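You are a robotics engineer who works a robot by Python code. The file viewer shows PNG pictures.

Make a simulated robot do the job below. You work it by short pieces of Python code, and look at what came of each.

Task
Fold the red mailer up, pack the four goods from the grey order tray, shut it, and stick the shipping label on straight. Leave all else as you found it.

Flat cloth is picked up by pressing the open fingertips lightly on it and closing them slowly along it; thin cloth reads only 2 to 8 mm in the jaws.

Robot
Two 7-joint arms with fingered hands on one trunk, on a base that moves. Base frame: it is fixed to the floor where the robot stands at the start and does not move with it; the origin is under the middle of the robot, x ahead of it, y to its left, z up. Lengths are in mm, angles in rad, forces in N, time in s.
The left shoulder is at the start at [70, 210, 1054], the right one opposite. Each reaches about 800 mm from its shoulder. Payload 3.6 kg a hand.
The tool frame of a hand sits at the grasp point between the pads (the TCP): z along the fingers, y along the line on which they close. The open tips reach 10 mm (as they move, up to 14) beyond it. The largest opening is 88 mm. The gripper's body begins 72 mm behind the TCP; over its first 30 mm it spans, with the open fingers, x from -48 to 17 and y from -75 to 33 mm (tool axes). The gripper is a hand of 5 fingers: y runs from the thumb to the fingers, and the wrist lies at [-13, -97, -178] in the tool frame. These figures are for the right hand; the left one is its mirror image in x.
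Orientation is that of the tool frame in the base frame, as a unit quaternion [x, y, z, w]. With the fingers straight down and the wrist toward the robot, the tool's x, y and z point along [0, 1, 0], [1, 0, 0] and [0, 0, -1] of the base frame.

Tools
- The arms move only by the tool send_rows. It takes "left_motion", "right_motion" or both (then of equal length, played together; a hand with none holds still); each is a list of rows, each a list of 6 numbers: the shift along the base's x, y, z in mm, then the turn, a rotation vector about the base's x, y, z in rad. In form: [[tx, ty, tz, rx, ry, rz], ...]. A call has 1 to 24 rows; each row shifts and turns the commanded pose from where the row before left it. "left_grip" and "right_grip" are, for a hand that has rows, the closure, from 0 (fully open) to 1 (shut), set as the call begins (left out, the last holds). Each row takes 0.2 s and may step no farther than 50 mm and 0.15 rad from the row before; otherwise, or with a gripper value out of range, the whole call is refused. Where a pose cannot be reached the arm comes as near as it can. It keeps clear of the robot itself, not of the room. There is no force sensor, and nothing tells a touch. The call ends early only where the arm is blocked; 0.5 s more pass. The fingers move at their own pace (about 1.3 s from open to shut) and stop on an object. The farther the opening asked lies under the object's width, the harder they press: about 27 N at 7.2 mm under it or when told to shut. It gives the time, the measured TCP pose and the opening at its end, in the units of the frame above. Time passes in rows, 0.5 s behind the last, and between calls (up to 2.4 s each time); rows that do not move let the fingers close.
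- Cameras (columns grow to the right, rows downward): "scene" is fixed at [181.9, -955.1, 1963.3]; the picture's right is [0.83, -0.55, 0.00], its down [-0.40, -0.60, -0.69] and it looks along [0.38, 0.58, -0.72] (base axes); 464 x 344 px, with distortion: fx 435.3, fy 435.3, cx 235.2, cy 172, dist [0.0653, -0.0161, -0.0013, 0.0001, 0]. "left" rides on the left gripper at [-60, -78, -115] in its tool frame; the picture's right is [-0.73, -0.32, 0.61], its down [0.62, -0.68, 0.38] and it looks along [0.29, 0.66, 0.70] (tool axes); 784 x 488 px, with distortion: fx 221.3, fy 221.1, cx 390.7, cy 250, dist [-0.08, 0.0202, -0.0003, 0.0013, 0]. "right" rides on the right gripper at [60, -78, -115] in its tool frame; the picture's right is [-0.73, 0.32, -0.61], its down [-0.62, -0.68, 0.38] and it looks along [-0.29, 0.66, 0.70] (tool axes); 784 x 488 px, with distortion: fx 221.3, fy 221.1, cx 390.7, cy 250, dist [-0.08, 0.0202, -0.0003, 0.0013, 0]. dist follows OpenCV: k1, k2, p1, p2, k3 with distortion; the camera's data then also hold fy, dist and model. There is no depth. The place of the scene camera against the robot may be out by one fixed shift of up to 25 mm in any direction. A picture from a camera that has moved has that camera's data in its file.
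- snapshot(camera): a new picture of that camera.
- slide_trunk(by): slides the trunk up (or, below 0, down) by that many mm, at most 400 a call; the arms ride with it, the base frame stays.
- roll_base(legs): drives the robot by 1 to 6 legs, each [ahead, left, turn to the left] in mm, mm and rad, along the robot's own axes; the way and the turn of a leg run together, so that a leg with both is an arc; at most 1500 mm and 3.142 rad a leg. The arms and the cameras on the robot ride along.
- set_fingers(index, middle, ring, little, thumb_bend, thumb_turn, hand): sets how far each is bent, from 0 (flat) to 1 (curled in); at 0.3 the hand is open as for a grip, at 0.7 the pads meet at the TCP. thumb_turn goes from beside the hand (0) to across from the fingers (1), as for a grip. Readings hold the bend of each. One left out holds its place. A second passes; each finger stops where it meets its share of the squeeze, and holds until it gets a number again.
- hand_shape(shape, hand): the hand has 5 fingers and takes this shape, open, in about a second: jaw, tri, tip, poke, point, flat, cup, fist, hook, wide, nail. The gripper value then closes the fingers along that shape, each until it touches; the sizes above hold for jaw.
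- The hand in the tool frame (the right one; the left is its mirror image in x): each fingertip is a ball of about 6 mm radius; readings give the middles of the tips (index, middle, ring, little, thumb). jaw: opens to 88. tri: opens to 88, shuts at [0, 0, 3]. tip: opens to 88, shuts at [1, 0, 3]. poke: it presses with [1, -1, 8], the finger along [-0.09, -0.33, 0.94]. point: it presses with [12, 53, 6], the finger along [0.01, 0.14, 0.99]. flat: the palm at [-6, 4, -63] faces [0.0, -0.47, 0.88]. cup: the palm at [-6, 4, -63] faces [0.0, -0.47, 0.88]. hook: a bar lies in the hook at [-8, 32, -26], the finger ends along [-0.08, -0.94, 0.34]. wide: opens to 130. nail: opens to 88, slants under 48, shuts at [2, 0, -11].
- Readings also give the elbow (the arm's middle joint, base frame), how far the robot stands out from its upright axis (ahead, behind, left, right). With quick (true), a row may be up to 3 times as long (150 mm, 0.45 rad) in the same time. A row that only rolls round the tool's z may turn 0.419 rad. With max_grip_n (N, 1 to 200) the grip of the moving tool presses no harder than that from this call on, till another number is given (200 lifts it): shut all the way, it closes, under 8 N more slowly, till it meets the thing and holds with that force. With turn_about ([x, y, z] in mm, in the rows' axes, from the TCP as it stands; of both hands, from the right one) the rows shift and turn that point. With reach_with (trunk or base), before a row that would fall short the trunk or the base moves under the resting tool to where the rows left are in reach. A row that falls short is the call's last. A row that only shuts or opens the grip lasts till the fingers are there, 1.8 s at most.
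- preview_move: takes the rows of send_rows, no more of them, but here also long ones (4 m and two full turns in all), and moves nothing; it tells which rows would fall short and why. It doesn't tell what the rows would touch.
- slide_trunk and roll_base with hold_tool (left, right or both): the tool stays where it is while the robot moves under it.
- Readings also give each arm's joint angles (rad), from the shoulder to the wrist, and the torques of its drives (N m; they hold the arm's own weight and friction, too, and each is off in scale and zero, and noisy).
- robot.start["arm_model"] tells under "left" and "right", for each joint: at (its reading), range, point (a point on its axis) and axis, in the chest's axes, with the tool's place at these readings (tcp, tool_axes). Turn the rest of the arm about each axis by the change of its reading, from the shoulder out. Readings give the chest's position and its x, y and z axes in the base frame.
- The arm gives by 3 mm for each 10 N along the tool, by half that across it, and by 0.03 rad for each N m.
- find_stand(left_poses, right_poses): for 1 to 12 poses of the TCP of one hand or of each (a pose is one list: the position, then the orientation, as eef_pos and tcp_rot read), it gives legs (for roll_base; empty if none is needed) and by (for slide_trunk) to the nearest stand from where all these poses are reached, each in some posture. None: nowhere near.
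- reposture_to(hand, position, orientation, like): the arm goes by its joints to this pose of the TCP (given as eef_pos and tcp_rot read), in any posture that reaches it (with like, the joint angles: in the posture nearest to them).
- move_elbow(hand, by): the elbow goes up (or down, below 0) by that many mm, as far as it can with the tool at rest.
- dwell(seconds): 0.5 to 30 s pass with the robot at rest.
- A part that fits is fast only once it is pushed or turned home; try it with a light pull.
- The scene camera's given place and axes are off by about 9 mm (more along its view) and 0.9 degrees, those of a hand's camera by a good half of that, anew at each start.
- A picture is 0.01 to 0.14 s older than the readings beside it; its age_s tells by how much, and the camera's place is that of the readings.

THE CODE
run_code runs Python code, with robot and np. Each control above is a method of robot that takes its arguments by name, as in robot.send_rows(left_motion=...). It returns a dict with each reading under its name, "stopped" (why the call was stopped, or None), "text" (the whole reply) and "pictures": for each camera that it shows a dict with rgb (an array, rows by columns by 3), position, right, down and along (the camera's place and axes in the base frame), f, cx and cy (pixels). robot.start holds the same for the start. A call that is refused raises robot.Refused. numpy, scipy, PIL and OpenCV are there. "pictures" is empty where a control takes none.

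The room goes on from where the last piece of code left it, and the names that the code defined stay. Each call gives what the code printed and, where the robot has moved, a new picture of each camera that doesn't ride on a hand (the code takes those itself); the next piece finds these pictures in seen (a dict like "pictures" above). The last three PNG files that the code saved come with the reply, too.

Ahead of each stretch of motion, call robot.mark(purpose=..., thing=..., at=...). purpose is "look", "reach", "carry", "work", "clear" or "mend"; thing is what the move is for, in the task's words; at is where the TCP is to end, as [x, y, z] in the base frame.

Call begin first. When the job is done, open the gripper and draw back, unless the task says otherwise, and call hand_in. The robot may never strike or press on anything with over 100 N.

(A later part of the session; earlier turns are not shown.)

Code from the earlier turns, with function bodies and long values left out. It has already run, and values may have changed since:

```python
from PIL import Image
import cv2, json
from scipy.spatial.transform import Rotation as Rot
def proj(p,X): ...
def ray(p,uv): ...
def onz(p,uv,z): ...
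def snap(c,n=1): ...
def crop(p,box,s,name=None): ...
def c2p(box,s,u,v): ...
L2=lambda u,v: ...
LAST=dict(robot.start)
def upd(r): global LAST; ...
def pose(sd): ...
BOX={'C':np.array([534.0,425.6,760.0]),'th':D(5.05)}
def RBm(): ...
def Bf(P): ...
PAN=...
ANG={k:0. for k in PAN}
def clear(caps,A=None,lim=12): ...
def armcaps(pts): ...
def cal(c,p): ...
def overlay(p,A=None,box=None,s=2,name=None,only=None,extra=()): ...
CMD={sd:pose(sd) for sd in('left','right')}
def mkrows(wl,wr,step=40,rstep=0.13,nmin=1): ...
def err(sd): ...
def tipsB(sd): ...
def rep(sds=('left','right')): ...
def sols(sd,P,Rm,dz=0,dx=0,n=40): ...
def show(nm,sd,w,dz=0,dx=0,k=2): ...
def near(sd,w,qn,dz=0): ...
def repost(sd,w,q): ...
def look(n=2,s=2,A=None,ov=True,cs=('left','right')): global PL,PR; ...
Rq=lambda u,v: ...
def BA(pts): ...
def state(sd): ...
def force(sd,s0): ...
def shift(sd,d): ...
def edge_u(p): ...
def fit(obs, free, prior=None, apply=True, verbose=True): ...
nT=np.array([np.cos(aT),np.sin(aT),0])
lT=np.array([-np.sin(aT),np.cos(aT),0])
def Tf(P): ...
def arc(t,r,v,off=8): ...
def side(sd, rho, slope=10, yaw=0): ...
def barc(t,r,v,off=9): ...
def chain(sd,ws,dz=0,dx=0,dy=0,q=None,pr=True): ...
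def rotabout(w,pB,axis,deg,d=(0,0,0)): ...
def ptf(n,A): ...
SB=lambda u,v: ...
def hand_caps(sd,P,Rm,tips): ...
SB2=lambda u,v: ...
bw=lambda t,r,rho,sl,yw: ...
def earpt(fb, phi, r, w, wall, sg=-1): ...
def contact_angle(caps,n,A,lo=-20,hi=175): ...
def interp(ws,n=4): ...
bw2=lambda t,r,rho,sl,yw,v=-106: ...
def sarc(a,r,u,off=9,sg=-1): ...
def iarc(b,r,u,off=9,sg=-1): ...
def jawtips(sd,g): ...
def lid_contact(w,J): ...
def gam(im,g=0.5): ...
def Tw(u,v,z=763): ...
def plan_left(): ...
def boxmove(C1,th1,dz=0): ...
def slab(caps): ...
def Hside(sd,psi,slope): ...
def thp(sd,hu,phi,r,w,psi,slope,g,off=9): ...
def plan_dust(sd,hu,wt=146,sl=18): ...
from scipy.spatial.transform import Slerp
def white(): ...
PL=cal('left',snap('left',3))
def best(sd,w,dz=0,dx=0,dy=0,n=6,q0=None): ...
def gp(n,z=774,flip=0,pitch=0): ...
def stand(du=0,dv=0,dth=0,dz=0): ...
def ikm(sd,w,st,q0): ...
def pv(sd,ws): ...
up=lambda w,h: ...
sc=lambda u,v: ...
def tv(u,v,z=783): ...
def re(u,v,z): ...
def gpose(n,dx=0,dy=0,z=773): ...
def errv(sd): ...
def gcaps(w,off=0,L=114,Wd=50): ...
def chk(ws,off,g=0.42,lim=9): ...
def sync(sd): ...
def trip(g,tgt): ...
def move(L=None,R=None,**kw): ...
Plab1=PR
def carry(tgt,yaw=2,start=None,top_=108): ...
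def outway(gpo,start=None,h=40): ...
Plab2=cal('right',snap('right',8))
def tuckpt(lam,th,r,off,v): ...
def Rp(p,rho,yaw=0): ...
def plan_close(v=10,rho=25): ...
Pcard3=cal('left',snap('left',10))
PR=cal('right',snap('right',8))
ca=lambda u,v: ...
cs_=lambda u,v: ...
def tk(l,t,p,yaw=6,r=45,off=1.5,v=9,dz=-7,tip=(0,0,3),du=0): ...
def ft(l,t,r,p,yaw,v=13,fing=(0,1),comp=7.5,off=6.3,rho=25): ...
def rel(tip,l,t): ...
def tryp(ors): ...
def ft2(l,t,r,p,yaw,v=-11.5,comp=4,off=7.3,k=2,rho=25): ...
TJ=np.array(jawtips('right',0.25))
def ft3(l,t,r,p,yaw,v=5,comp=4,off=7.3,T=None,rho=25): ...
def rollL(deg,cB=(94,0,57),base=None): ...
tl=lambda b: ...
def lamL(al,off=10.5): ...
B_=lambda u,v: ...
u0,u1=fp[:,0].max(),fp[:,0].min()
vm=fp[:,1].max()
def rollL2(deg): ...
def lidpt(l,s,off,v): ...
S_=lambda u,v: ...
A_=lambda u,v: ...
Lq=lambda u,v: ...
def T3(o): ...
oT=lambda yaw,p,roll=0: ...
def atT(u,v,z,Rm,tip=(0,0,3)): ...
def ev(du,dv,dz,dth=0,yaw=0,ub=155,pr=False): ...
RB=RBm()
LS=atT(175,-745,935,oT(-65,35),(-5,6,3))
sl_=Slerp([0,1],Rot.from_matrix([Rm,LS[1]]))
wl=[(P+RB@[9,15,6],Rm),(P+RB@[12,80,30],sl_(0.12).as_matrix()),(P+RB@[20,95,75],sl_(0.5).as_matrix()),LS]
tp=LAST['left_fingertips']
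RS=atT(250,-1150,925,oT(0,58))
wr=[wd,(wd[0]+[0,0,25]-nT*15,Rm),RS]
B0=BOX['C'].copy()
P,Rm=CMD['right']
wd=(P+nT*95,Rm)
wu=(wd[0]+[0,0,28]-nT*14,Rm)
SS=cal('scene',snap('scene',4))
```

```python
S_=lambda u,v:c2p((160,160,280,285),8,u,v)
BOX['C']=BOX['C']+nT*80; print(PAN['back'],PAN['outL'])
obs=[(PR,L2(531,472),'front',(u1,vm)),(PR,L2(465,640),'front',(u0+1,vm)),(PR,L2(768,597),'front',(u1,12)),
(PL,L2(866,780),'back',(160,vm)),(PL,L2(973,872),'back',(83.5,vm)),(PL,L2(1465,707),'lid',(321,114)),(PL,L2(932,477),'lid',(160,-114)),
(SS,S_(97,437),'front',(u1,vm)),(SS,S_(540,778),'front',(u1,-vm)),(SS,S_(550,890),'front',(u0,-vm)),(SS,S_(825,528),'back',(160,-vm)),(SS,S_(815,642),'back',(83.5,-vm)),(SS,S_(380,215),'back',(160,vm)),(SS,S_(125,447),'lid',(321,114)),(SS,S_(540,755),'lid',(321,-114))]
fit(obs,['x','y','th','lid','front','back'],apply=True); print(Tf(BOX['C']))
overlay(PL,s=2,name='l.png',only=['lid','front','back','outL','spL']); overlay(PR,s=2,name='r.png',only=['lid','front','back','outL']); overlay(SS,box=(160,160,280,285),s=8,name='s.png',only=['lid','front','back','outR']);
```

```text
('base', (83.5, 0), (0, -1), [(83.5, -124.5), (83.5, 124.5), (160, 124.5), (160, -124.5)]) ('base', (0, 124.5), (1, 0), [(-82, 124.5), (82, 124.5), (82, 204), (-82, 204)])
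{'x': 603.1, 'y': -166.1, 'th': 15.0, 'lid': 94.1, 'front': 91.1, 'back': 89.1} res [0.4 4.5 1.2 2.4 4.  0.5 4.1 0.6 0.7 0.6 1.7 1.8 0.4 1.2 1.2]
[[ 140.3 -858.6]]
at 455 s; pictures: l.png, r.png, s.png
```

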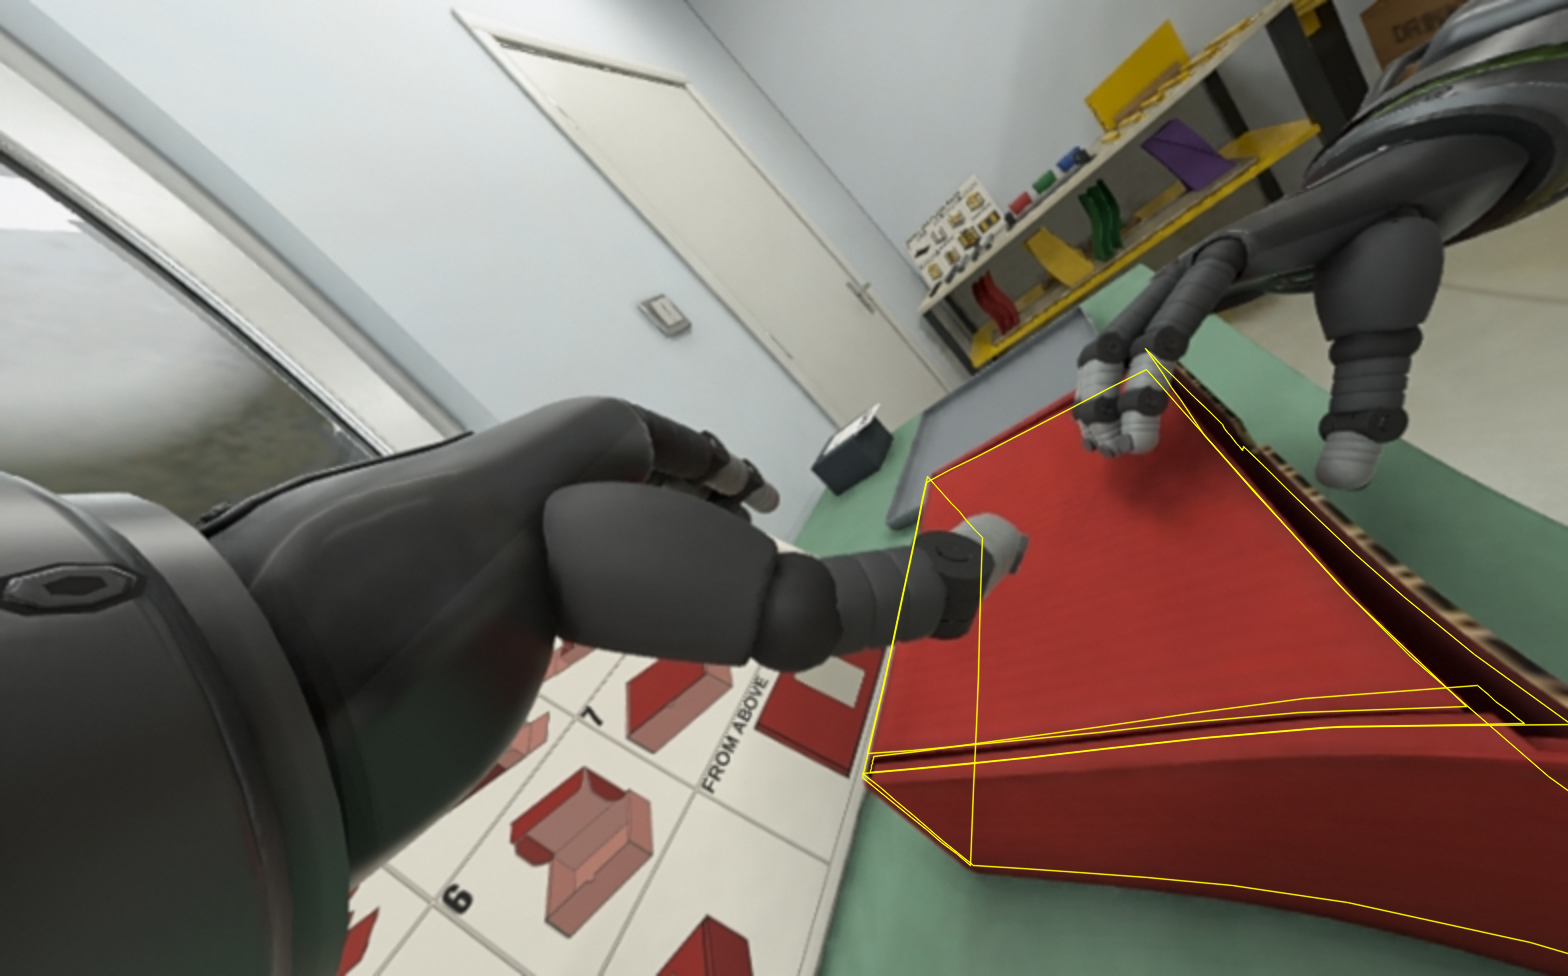

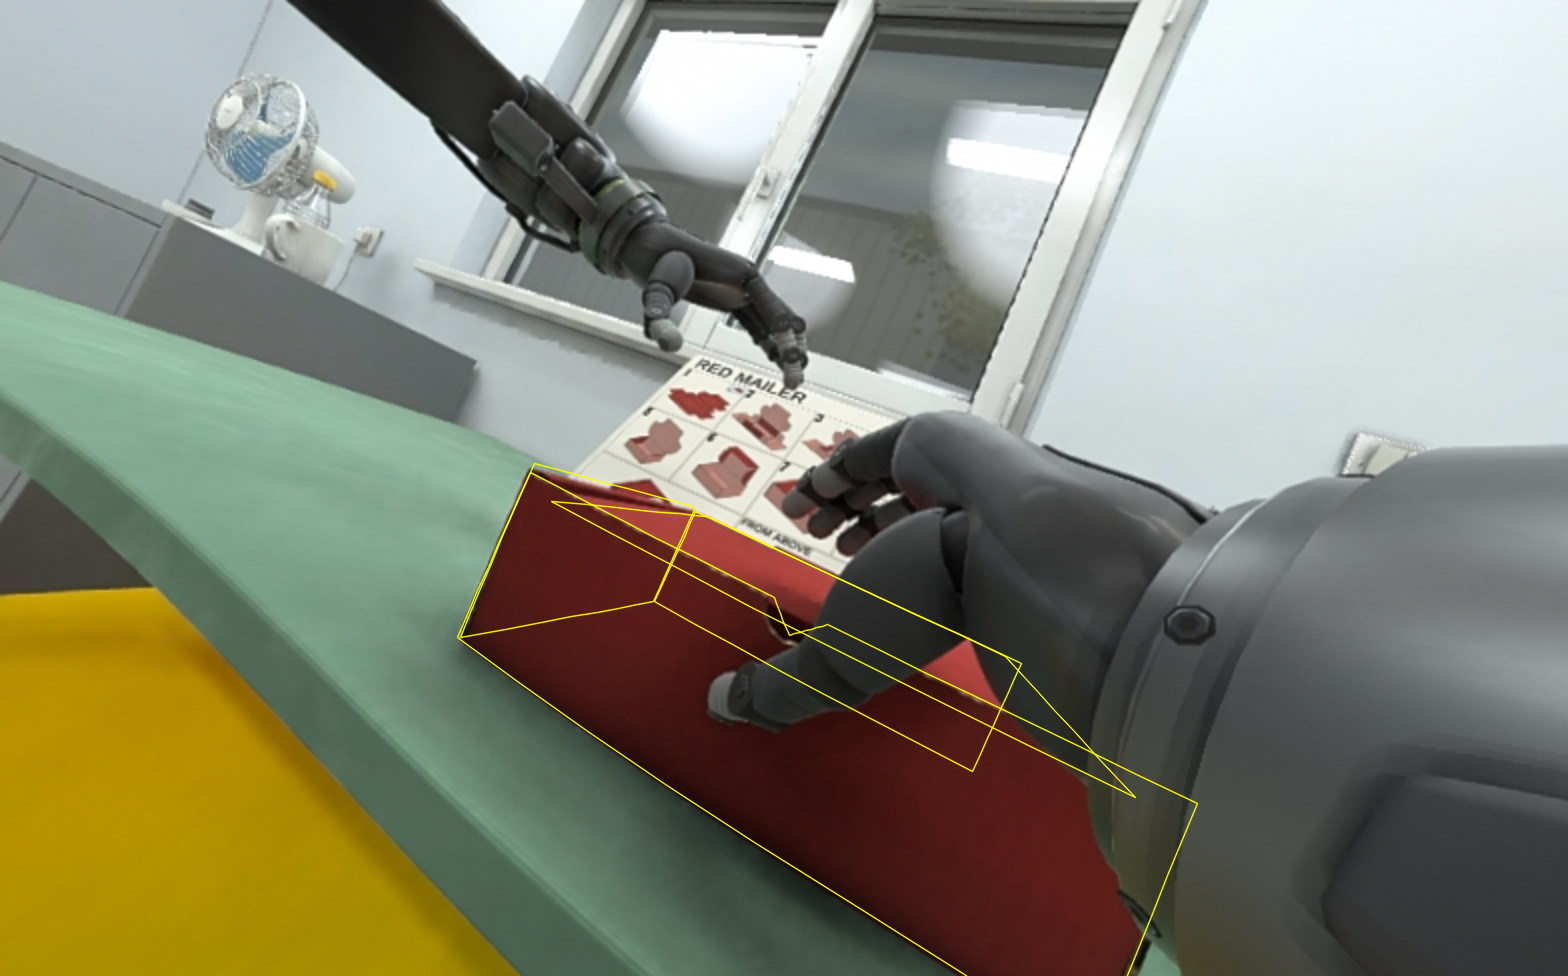

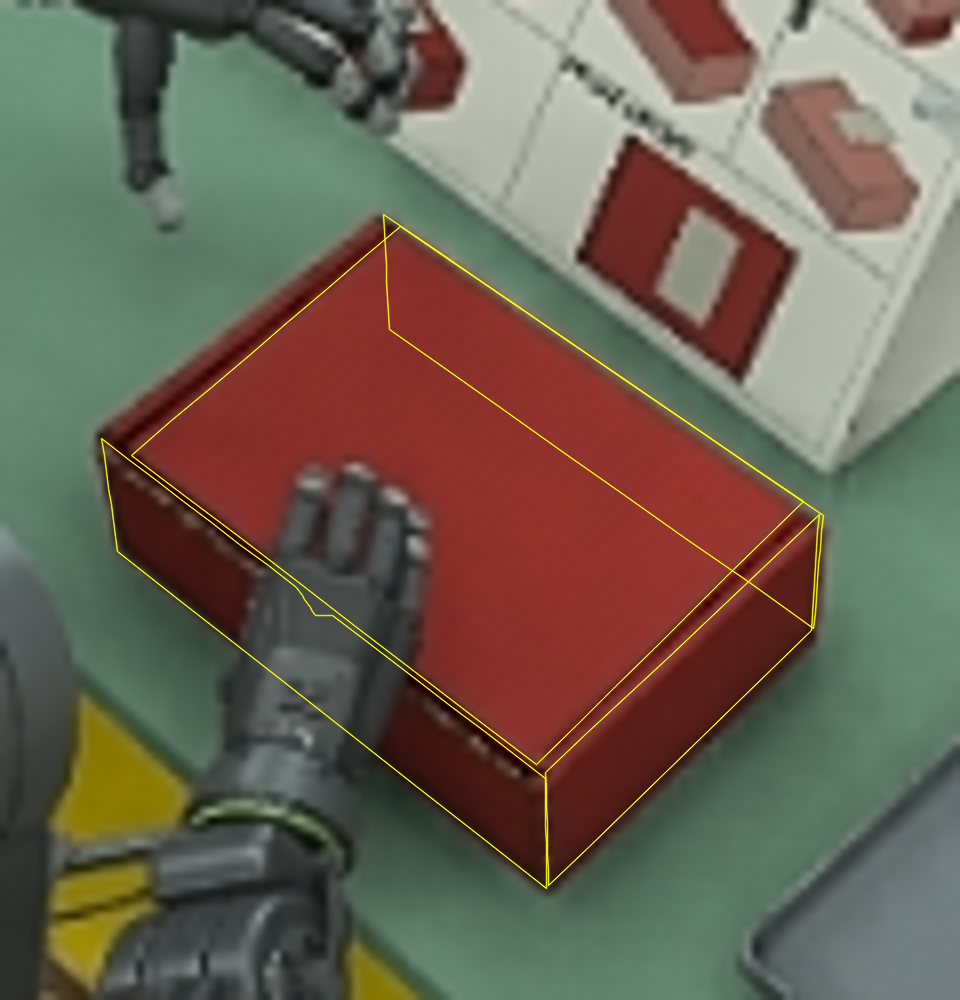

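```python
def rect(p,cs,w=249,h=170,s=3,m=25):
    d=np.array([np.array(ray(p,L2(*c))).reshape(-1)[-3:] for c in cs]); Rc=np.c_[p['right'],p['down'],p['along']]
    n=d@Rc; n=n[:,:2]/n[:,2:]
    H=cv2.getPerspectiveTransform(np.float32([[0,0],[w,0],[w,h],[0,h]]),np.float32(n))
    uu,vv=np.meshgrid(np.arange(-m,w+m,1/s),np.arange(-m,h+m,1/s)); q=np.c_[uu.ravel(),vv.ravel(),np.ones(uu.size)]@H.T
    X=p['position']+(q/q[:,2:])@Rc.T*200; uv=proj(p,X).astype(np.float32)
    return cv2.remap(p['rgb'],uv[:,0].reshape(uu.shape),uv[:,1].reshape(uu.shape),cv2.INTER_CUBIC)
im=rect(Pcard3,[(551,142),(712,244),(679,351),(514,298)]); Image.fromarray(im).save('a.png')
crop(Pcard3,(260,0,420,190),6,'b.png')
```

```text
at 455 s; pictures: a.png, b.png
```

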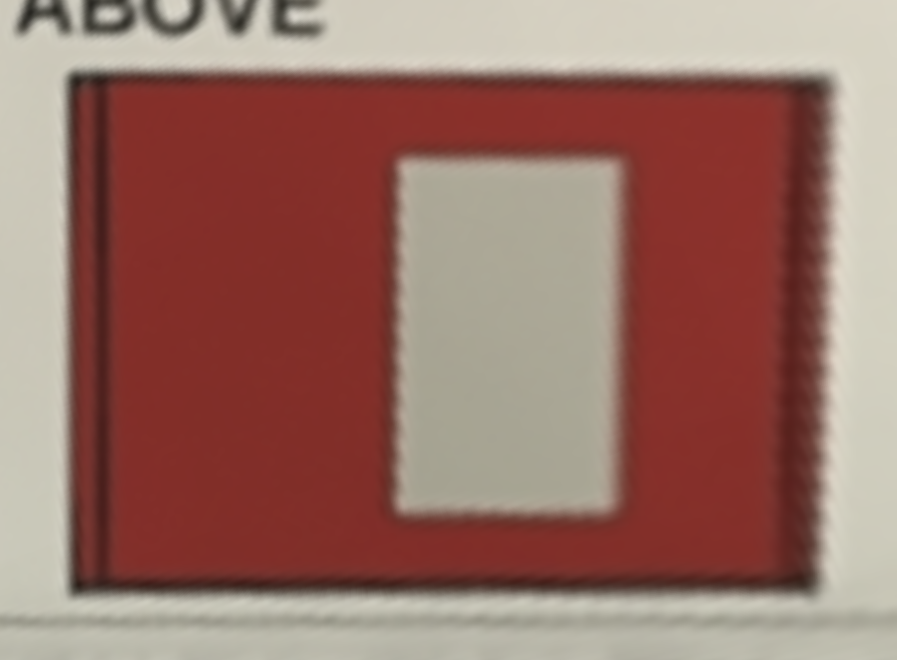

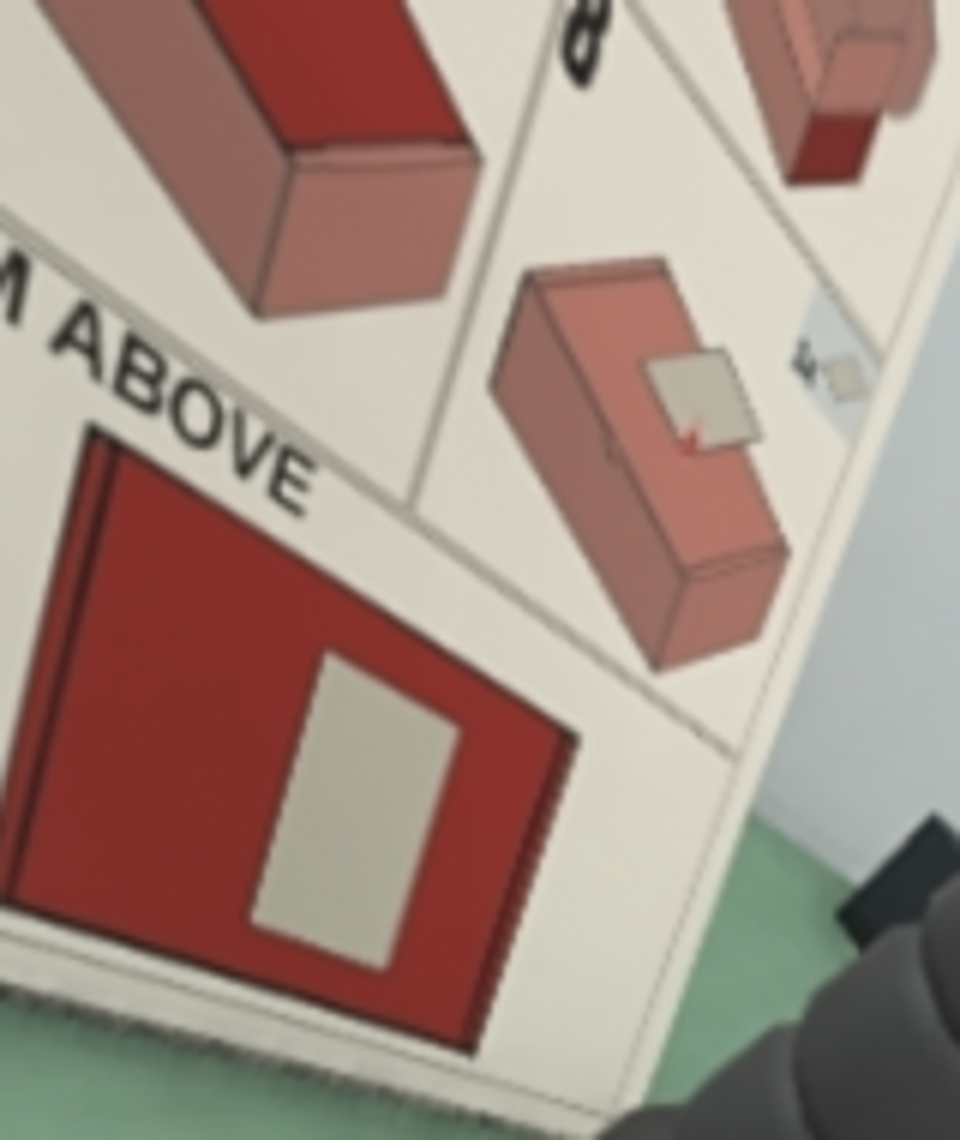

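```python
S2=lambda u,v:c2p((368,215,448,290),12,u,v)
LC=np.array([np.array(onz(SS,S2(*c),831.5)).reshape(-1) for c in [(178,462),(455,655),(688,370),(413,200)]]); print(Tf(LC).round(1),np.linalg.norm(LC-np.roll(LC,-1,0),axis=1).round(1))
P,Rm=CMD['right']; RS=atT(260,-1200,915,oT(0,58))
s2=Slerp([0,1],Rot.from_matrix([Rm,RS[1]]))
wr=[(P+[0,0,55]-lT*35+nT*10,s2(0.15).as_matrix()),(P+[0,0,80]-lT*170+nT*60,s2(0.55).as_matrix()),RS]
for w in wr: print(Bf(w[0]).round(),clear(hand_caps('right',*w,TJ),ANG,lim=25))
print(pv('right',wr)[:100]); res=chain('right',wr)
chain('right',[RS,atT(350,-1348,850,oT(0,58)),atT(425,-1348,831,oT(0,58))],dz=-210,q=res[-1][0]); chain('left',[CMD['left']],dz=-210);
```

```text
[[  410.8 -1310.8]
 [  409.  -1388.5]
 [  527.2 -1387.6]
 [  526.8 -1310.6]] [ 77.7 118.2  77.  115.9]
[-68. -23. 135.] {('t4', 'front'): 22}
[ -25. -160.  160.] {}
[ 100. -347.  154.] {}
every row is in reach
right fingertips at the last pose, as now bent (base frame): [[810.0, -467.0, 
[-0.46  0.23 -0.36  1.94 -0.55  0.16  0.8 ] err 0.1 0.0 mg 0.57 elb [ -348. -1120.] 993.0 wr [  -90. -1001.] 925.0
[-0.48  0.26 -0.08  2.   -0.5   0.14  0.81] err 0.0 0.0 mg 0.52 elb [ -350. -1137.] 998.0 wr [  -66. -1089.] 946.0
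[-0.06  0.3   0.17  1.48 -0.49  0.25  0.79] err 0.1 0.0 mg 0.7 elb [ -226. -1153.] 982.0 wr [   55. -1212.] 929.0
[-0.06  0.87  0.03  2.05 -0.22 -0.41  1.07] err 0.1 0.0 mg 0.46 elb [ -219. -1294.] 867.0 wr [   55. -1212.] 929.0
[ 0.37  0.86 -0.16  1.18 -0.22  0.2   1.09] err 0.1 0.0 mg 1.15 elb [ -137. -1287.] 885.0 wr [  145. -1360.] 864.0
[ 0.84  0.65 -0.33  0.52 -0.31  0.48  0.98] err 0.1 0.0 mg 0.49 elb [  -33. -1234.] 918.0 wr [  220. -1360.] 845.0
[ 0.76  1.   -0.71  2.03  1.79 -0.7  -0.54] err 0.1 0.0 mg 0.49 elb [-107. -388.] 949.0 wr [ 112. -567.] 1024.0
at 455 s; pictures: scene
```

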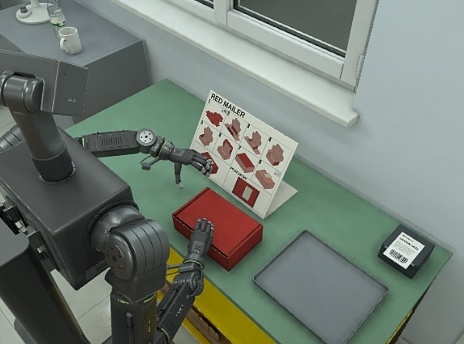

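```python
robot.mark(purpose='reach',thing='shipping label',at=Tw(425,-1349,831).round().tolist())
move(R=wr,step=40)
r=upd(robot.slide_trunk(by=-205,hold_tool='both')); print(r['stopped'],r['text'][:300]); print(sync('left'),sync('right')); rep()
print(LAST['chest position'])
look(2,2,ov=False)
```

```text
right B [ 101.1 -346.   153.3] err [ 1.1  0.9 -0.3] [-0.2 -0.   0.3] open 66.5 q [-0.058, 0.3, 0.169, 1.485, -0.476, 0.251, 0.78]
None clock: 461.6
left_eef_pos: [614.0, -40.3, 933.1]
left_tcp_rot: [0.903, 0.307, 0.098, 0.284]
left_opening: 77.2
left_shape: fingers
left_bend: [0.37, 0.38, 0.36, 0.32, 0.44, 0.53]
left_fingertips: [[-4.7, 41.9, 4.2], [8.9, 42.1, 3.1], [22.9, 44.2, 1.2], [38.6, 45.5, -15.1], [-56.7, -31.9, -16.7]]
lef
[-0.9  0.1  0.2] [-1.1 -0.2  0.2]
left B [ 43.1 118.7 170.1] err [ 0.9 -0.4 -0.2] [0. 0. 0.] open 77.2 q [0.74, 1.004, -0.702, 2.039, 1.773, -0.684, -0.534]
right B [ 101.5 -345.9  153.2] err [ 1.1 -0.1 -0.2] [0. 0. 0.] open 66.5 q [-0.061, 0.85, 0.038, 2.047, -0.22, -0.394, 1.047]
[159.8, -253.3, 1070.1]
at 462 s; pictures: scene, l.png, r.png
```

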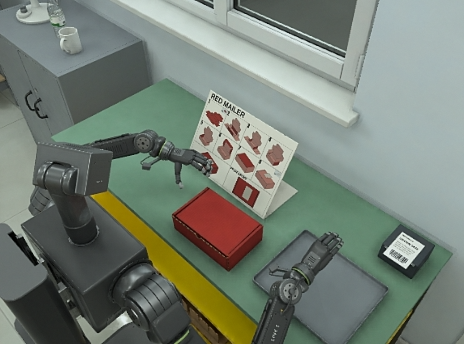

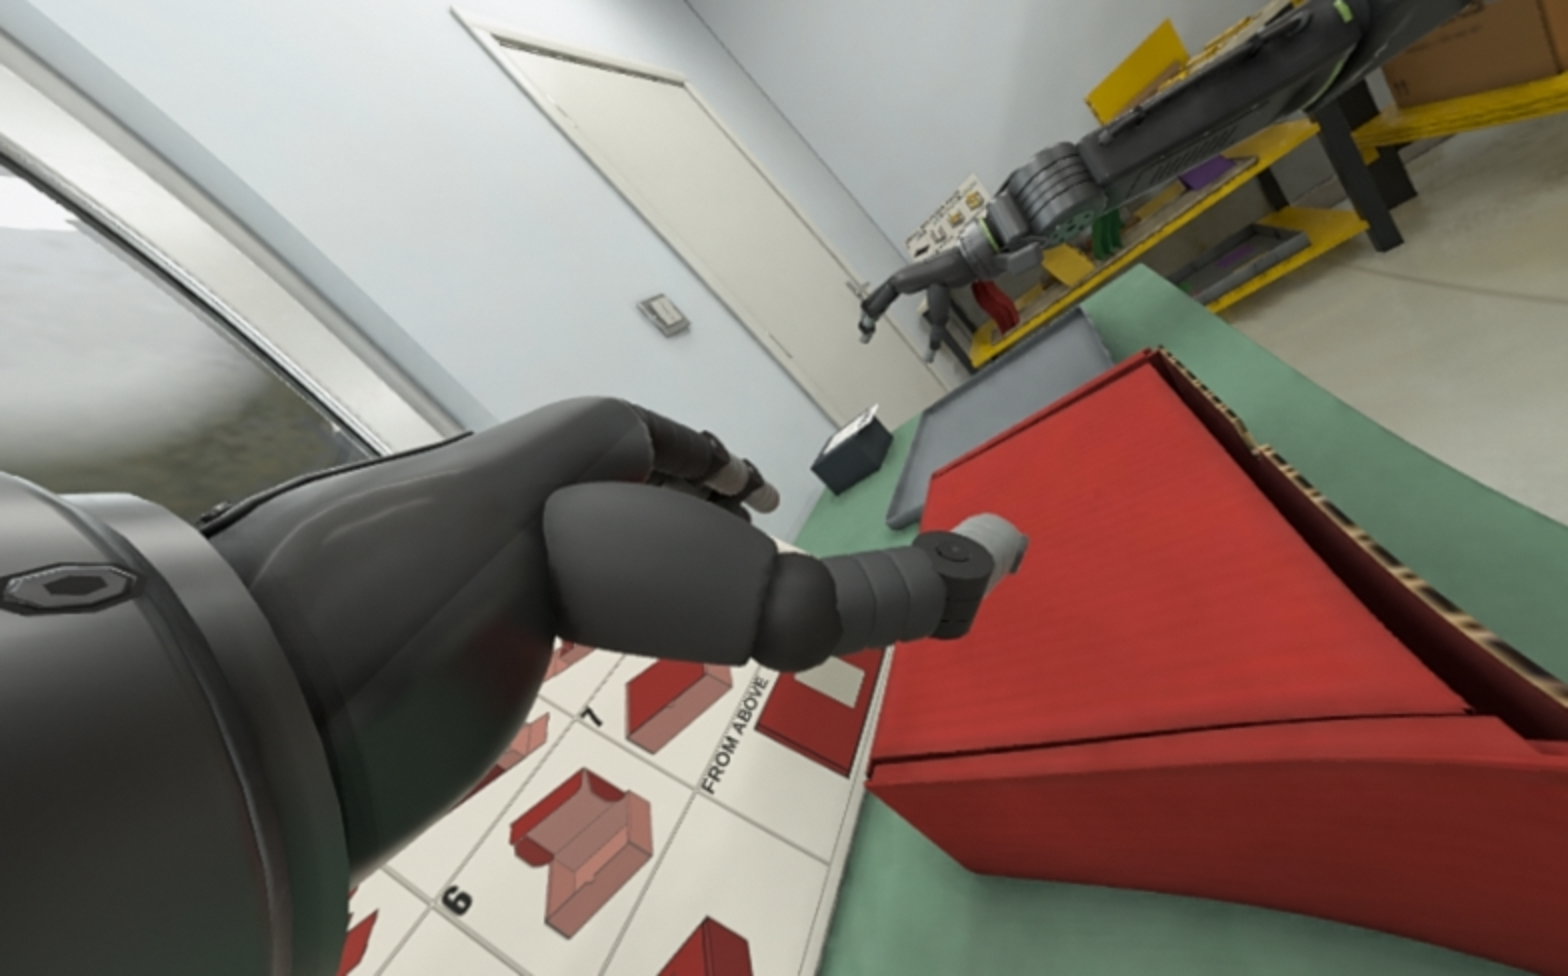

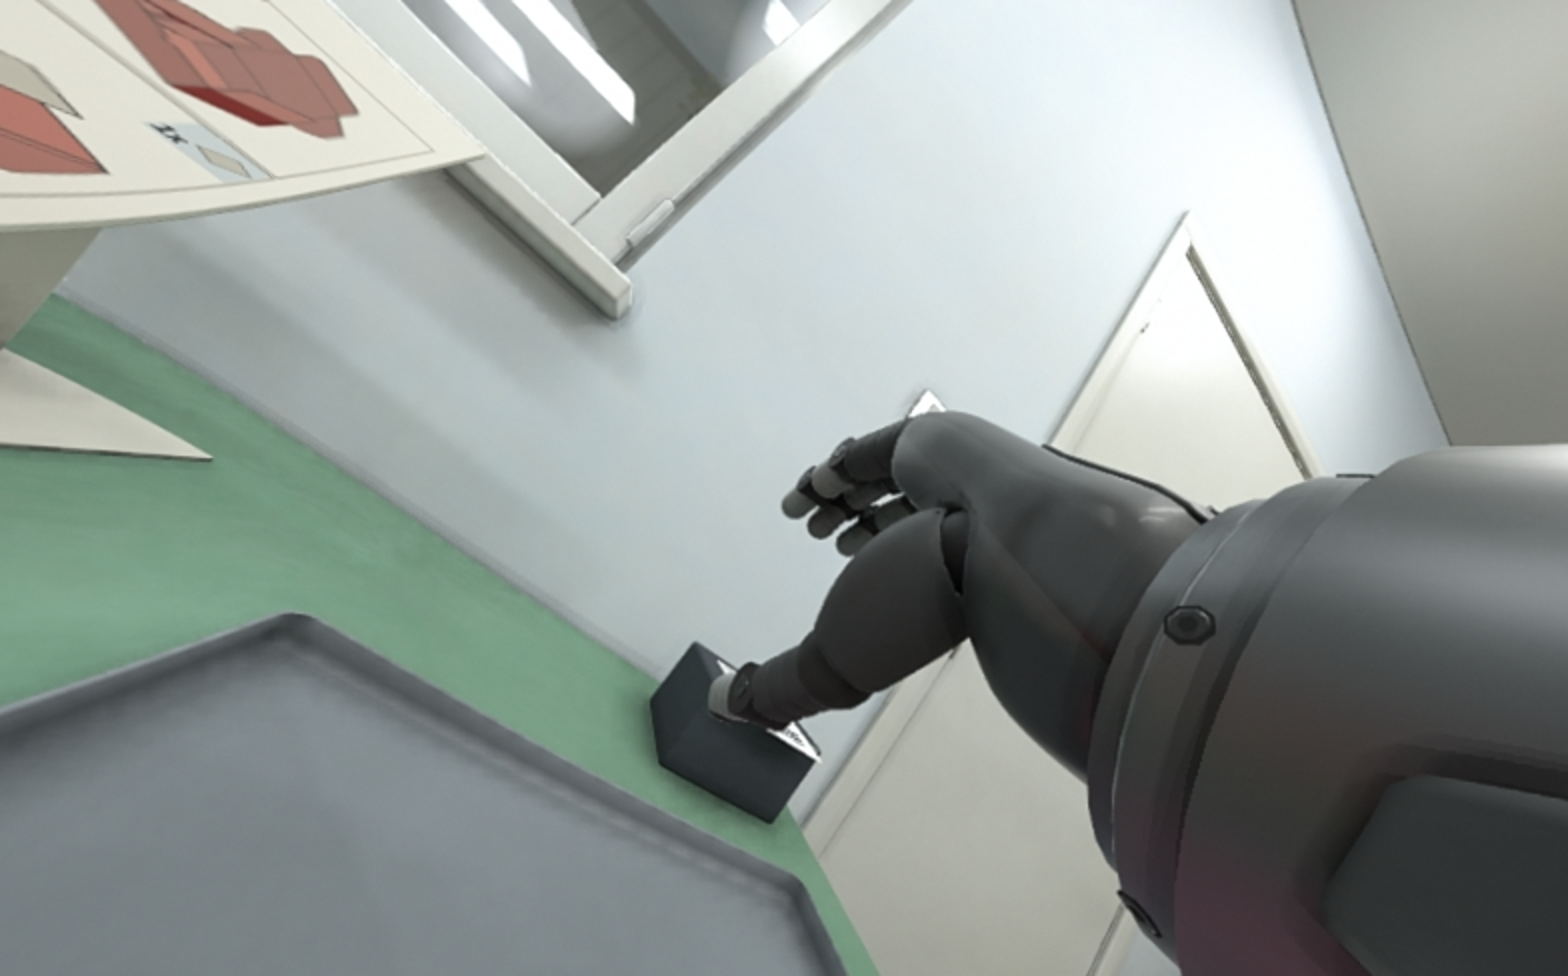

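```python
w1=atT(310,-1300,880,oT(0,58)); w2=atT(372,-1349,840,oT(0,58)); w3=atT(424,-1349,831,oT(0,58))
print(pv('right',[w1,w2,w3])[:100]); chain('right',[w1,w2,w3])
robot.mark(purpose='reach',thing='shipping label',at=w3[0].round().tolist())
r=upd(robot.hand_shape(shape='tri',hand='right')); print(LAST['right_fingertips'])
move(R=[w1,w2],rg=0.55,step=30,max_grip_n=6)
print(LAST['right_fingertips'],LAST['right_bend'])
look(2,2,ov=False); SS=cal('scene',snap('scene',4)); crop(SS,(320,205,448,320),8,'s.png')
```

```text
every row is in reach
right fingertips at the last pose, as now bent (base frame): [[1003.0, -577.0,
[ 0.11  0.89 -0.02  1.58 -0.19 -0.03  1.08] err 0.0 0.0 mg 0.93 elb [ -187. -1298.] 882.0 wr [  106. -1312.] 894.0
[ 0.49  0.8  -0.22  1.02 -0.23  0.27  1.04] err 0.0 0.0 mg 0.98 elb [ -109. -1273.] 889.0 wr [  168. -1362.] 854.0
[ 0.84  0.64 -0.33  0.5  -0.3   0.49  0.96] err 0.0 0.0 mg 0.47 elb [  -32. -1234.] 923.0 wr [  220. -1362.] 845.0
[[6.6, 49.4, 2.4], [-7.0, 48.5, 3.4], [-21.3, -6.1, -43.0], [-30.7, -7.9, -47.2], [0.4, -50.0, 1.3]]
right B [ 205.6 -500.1   77.7] err [ 1.2  1.3 -0.9] [-0.2 -0.1  0.1] open 40.2 q [0.482, 0.801, -0.223, 1.025, -0.201, 0.274, 1.011]
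[[6.8, 26.0, 3.2], [-6.8, 25.2, 3.8], [-20.5, -5.9, -45.9], [-31.3, -7.4, -51.9], [-0.6, -25.9, 1.6]] [0.52, 0.53, 0.95, 0.96, 0.51, 1.0]
at 466 s; pictures: scene, l.png, r.png, s.png
```

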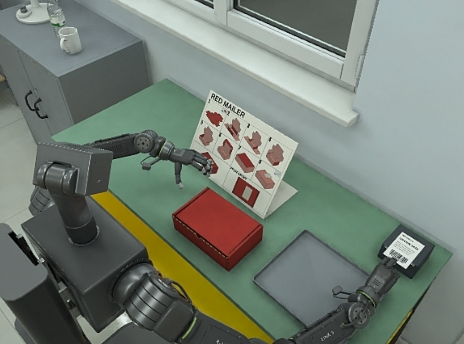

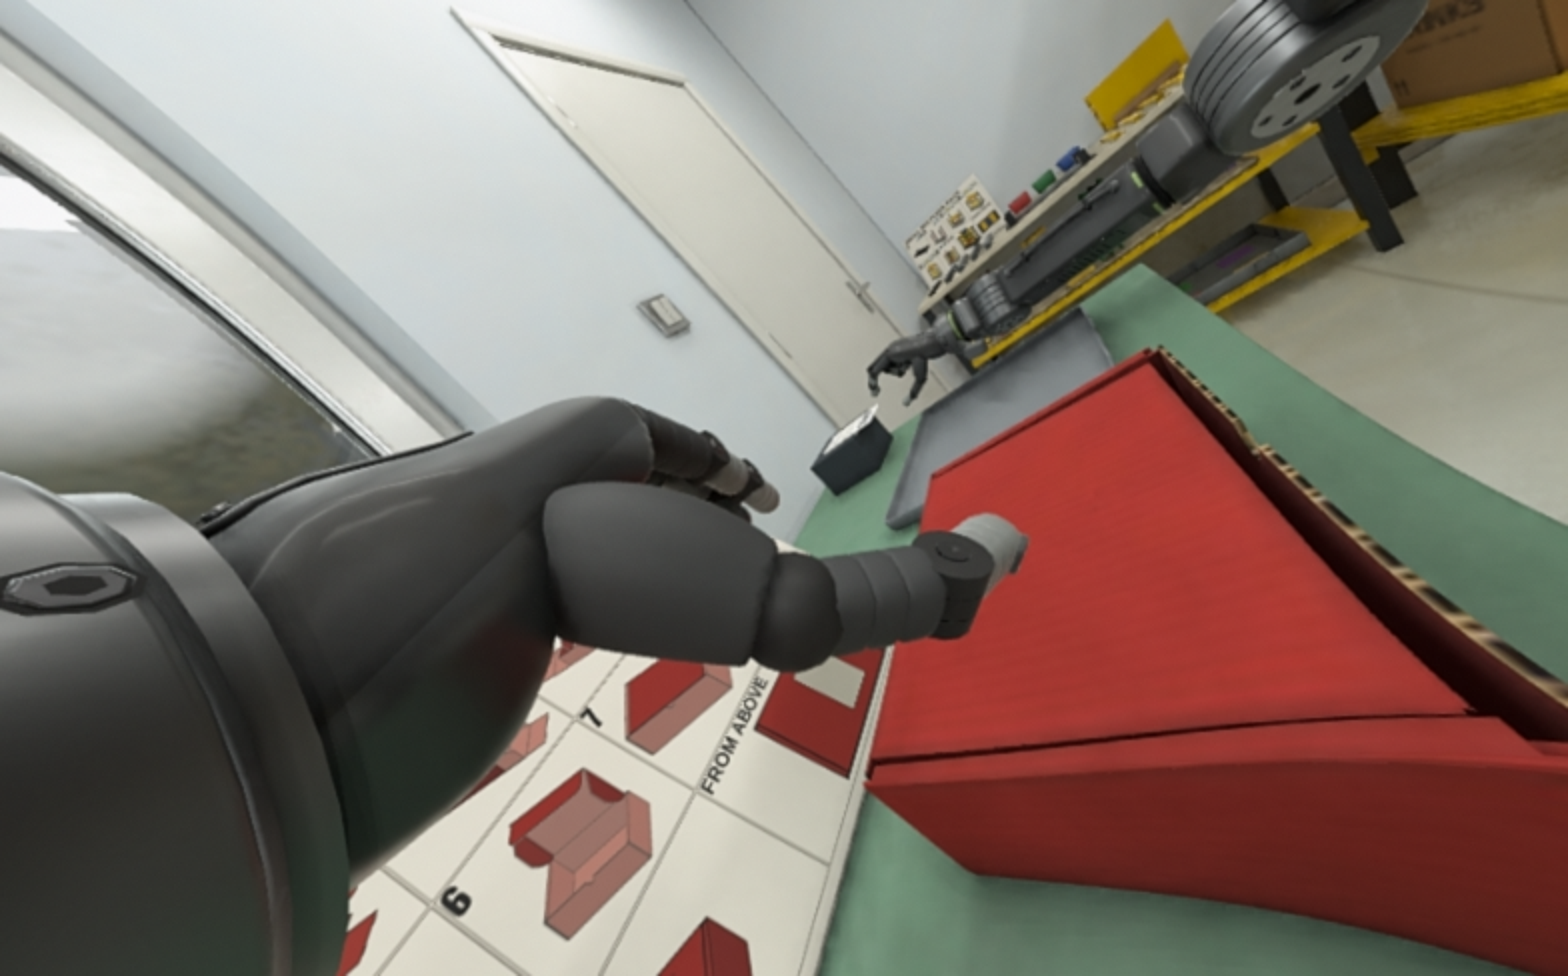

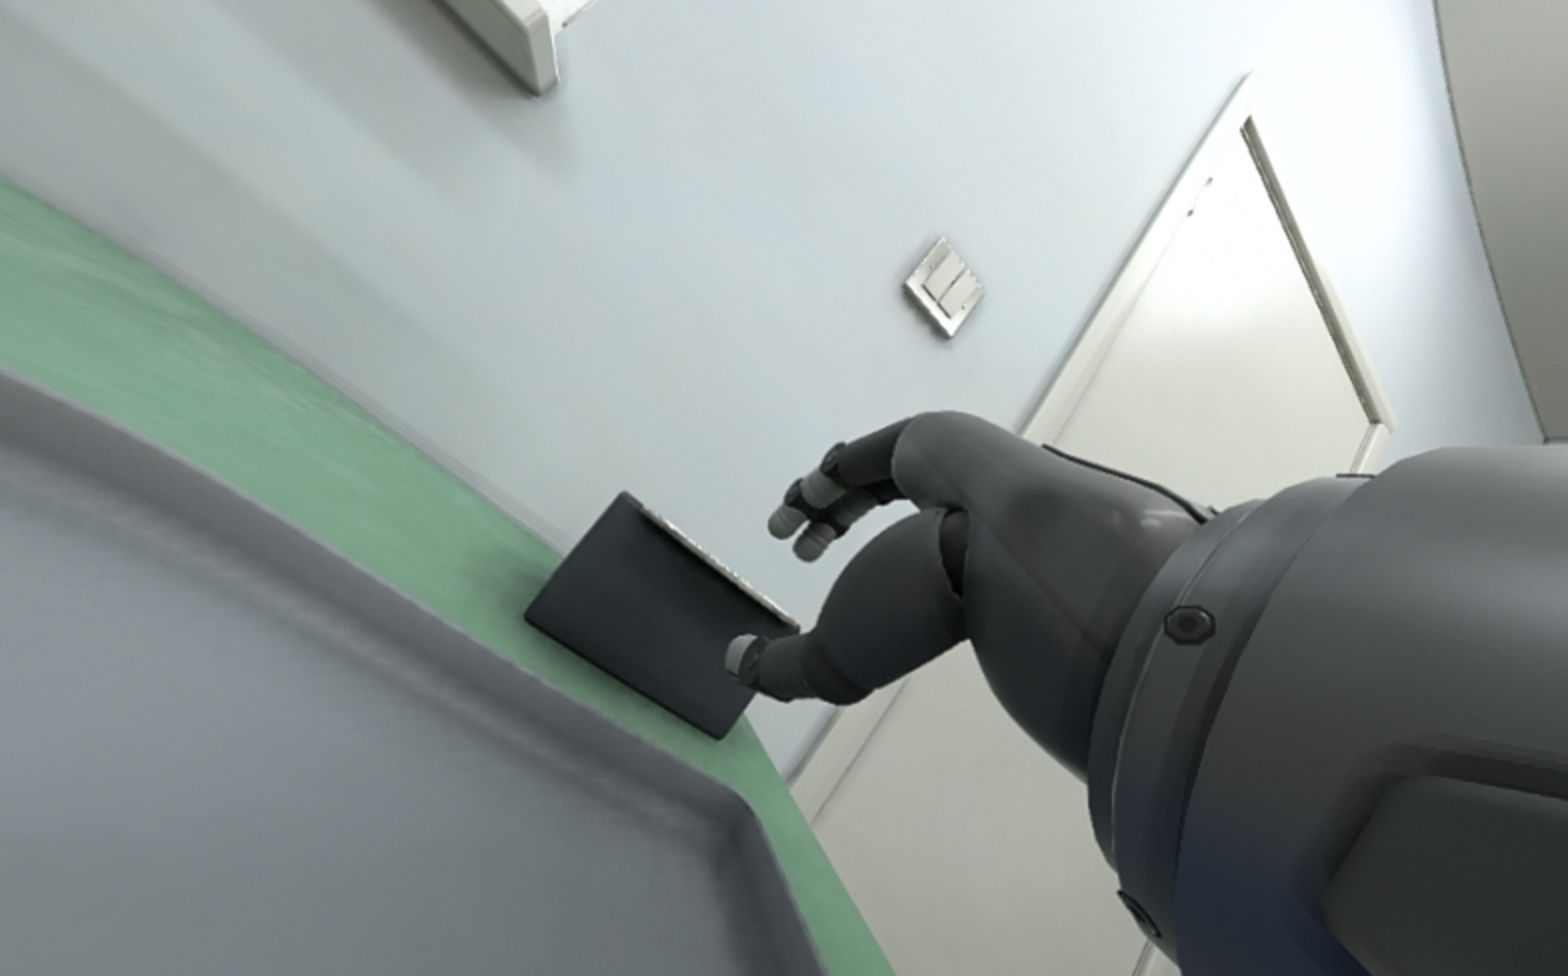

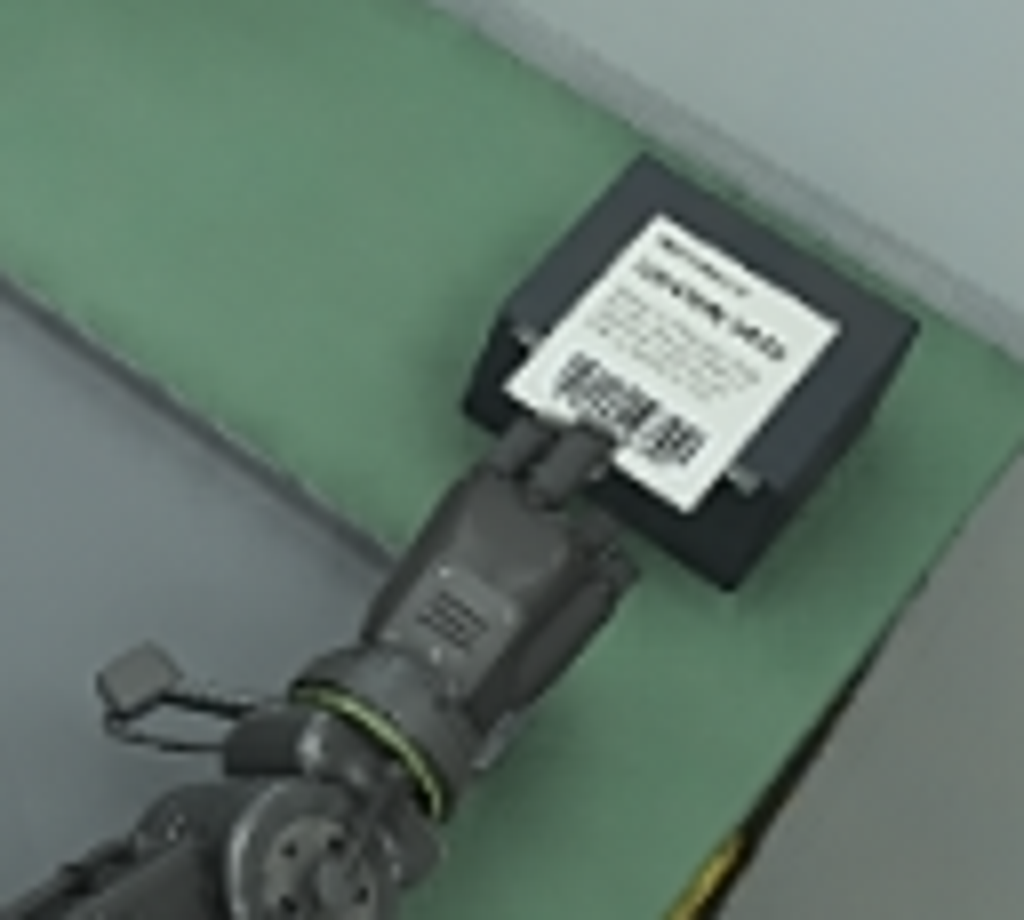

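```python
Plab3=PR; crop(PR,(300,235,410,330),10,'a.png'); print(Tf(PR['position']),PR['position'])
for nm,X in dict(FL=Tw(412,-1310.5,831.5),FR=Tw(412,-1387.5,831.5),BL=Tw(530,-1310.5,831.5),BR=Tw(530,-1387.5,831.5)).items(): print(nm,((proj(PR,X)[0]-[300,235]+.5)*10).round())
P,Rm=pose('right')
for t in LAST['right_fingertips']: print(((proj(PR,P+Rm@np.array(t))[0]-[300,235]+.5)*10).round())
```

```text
[[  226.2 -1284.5]] [ 776.423 -564.449  835.271]
FL [337. 309.]
FR [1002.  812.]
BL [250. 219.]
BR [685. 553.]
[921. 277.]
[1037.  390.]
[1613.  671.]
[1814.  772.]
[760. 923.]
at 466 s; pictures: a.png
```

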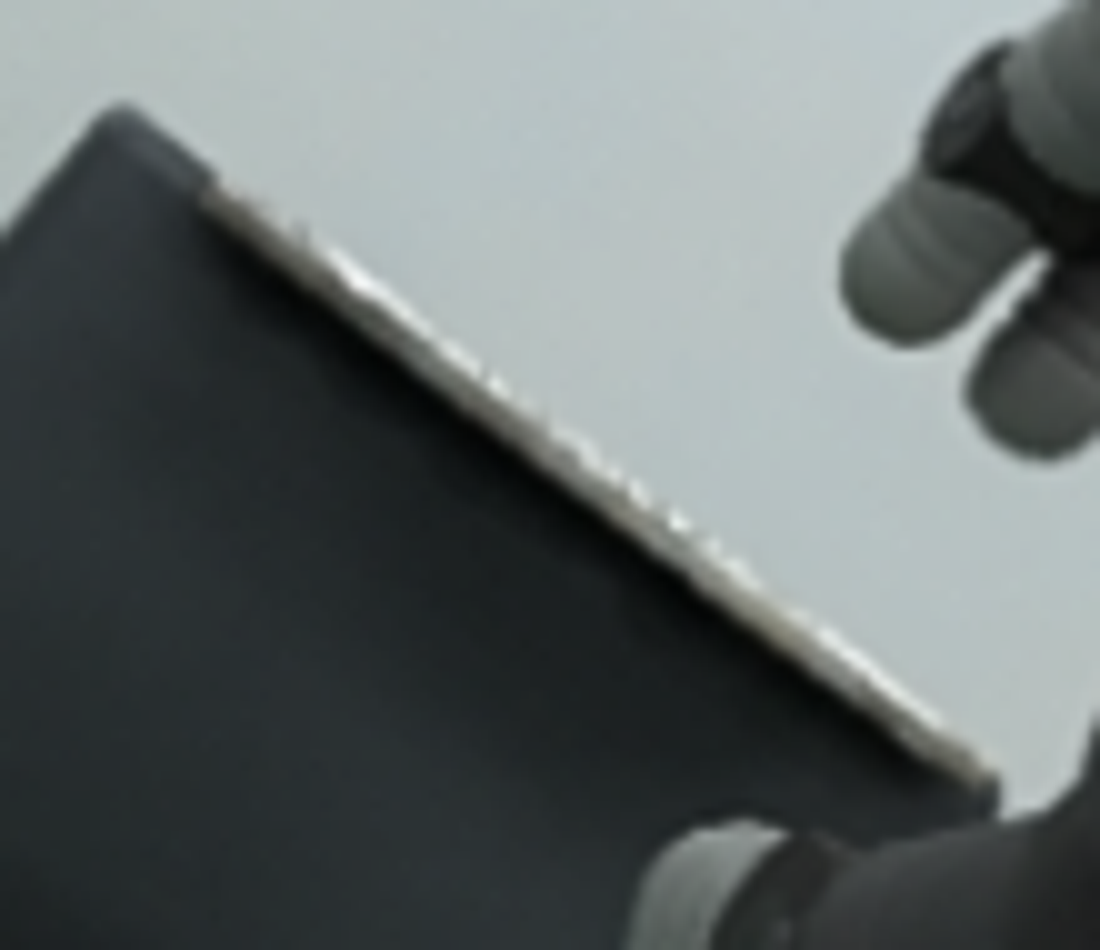

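```python
C_=lambda u,v:c2p((300,235,410,330),10,u,v); A_=lambda u,v:c2p((240,30,380,150),8,u,v); G_=lambda u,v:c2p((170,0,370,160),4,u-800,v); H_=lambda u,v:c2p((280,0,480,160),4,u,v)
for nm,o in dict(FL=[(PR,C_(350,285)),(Plab2,A_(185,608)),(Plab1,H_(438,262))],FR=[(PR,C_(985,775)),(Plab2,A_(785,492)),(Plab1,H_(568,323))],FLs=[(PR,C_(350,285)),(SS,S2(178,462))],FRs=[(PR,C_(985,775)),(SS,S2(455,655))],
   barL=[(PR,C_(205,200)),(Plab2,G_(963,295)),(Plab1,H_(385,200))]).items():
    X,e=T3(o); print(nm,X.round(1),np.round(Tf(X),1),e)
```

```text
FL [ 966.5 -550.   832.4] [[  415.  -1310.2]] [np.float64(1.6), np.float64(0.7), np.float64(1.4)]
FR [ 982.3 -623.8  833. ] [[  415.  -1385.7]] [np.float64(0.3), np.float64(1.4), np.float64(0.8)]
FLs [ 961.2 -551.4  833.5] [[  409.5 -1310.5]] [np.float64(0.8), np.float64(0.3)]
FRs [ 978.2 -625.1  832. ] [[  410.7 -1386.1]] [np.float64(3.2), np.float64(1.0)]
barL [ 986.7 -534.   831.5] [[  438.2 -1298.8]] [np.float64(0.4), np.float64(4.5), np.float64(1.9)]
at 466 s; pictures: none, as the robot has not moved
```

```python
w3=atT(425,-1349,833.5,oT(0,58))
robot.mark(purpose='reach',thing='shipping label',at=w3[0].round().tolist())
move(R=[atT(400,-1349,834.5,oT(0,58)),w3],step=12); s_free=state('right'); e_free=errv('right')
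P,Rm=pose('right'); print(Tf(P+Rm@[0,0,3]),(P+Rm@[0,0,3])[2])
r=upd(robot.send_rows(right_motion=[[0,0,0,0,0,0]],right_grip=1,max_grip_n=10)); rep(['right'])
print(LAST['right_fingertips'],LAST['right_bend'],force('right',s_free))
look(2,2,ov=False,cs=()); crop(PR,(270,190,470,370),6,'a.png'); SS=cal('scene',snap('scene',4)); crop(SS,(340,205,448,305),9,'s.png')
```

```text
right B [ 256.6 -504.    72.1] err [-0.7  0.   0. ] [-0.2 -0.1  0.1] open 40.2 q [0.843, 0.653, -0.354, 0.51, -0.276, 0.49, 0.958]
[[  424.5 -1349.1]] 833.5148305211886
right B [ 257.1 -504.    74.5] err [-0.2 -0.   2.4] [-0.2 -0.3  0.1] open 3.3 q [0.843, 0.653, -0.353, 0.511, -0.274, 0.49, 0.956]
[[7.4, 7.1, 2.8], [-6.9, 7.4, 3.9], [-21.0, -6.4, -49.4], [-30.1, -6.9, -54.4], [0.3, -3.8, 0.9]] [0.69, 0.68, 0.97, 0.98, 0.73, 1.0] (array([-0. , -0.3,  4.8]), array([ 0.1, -0.1,  0.7]))
at 470 s; pictures: scene, a.png, s.png
```

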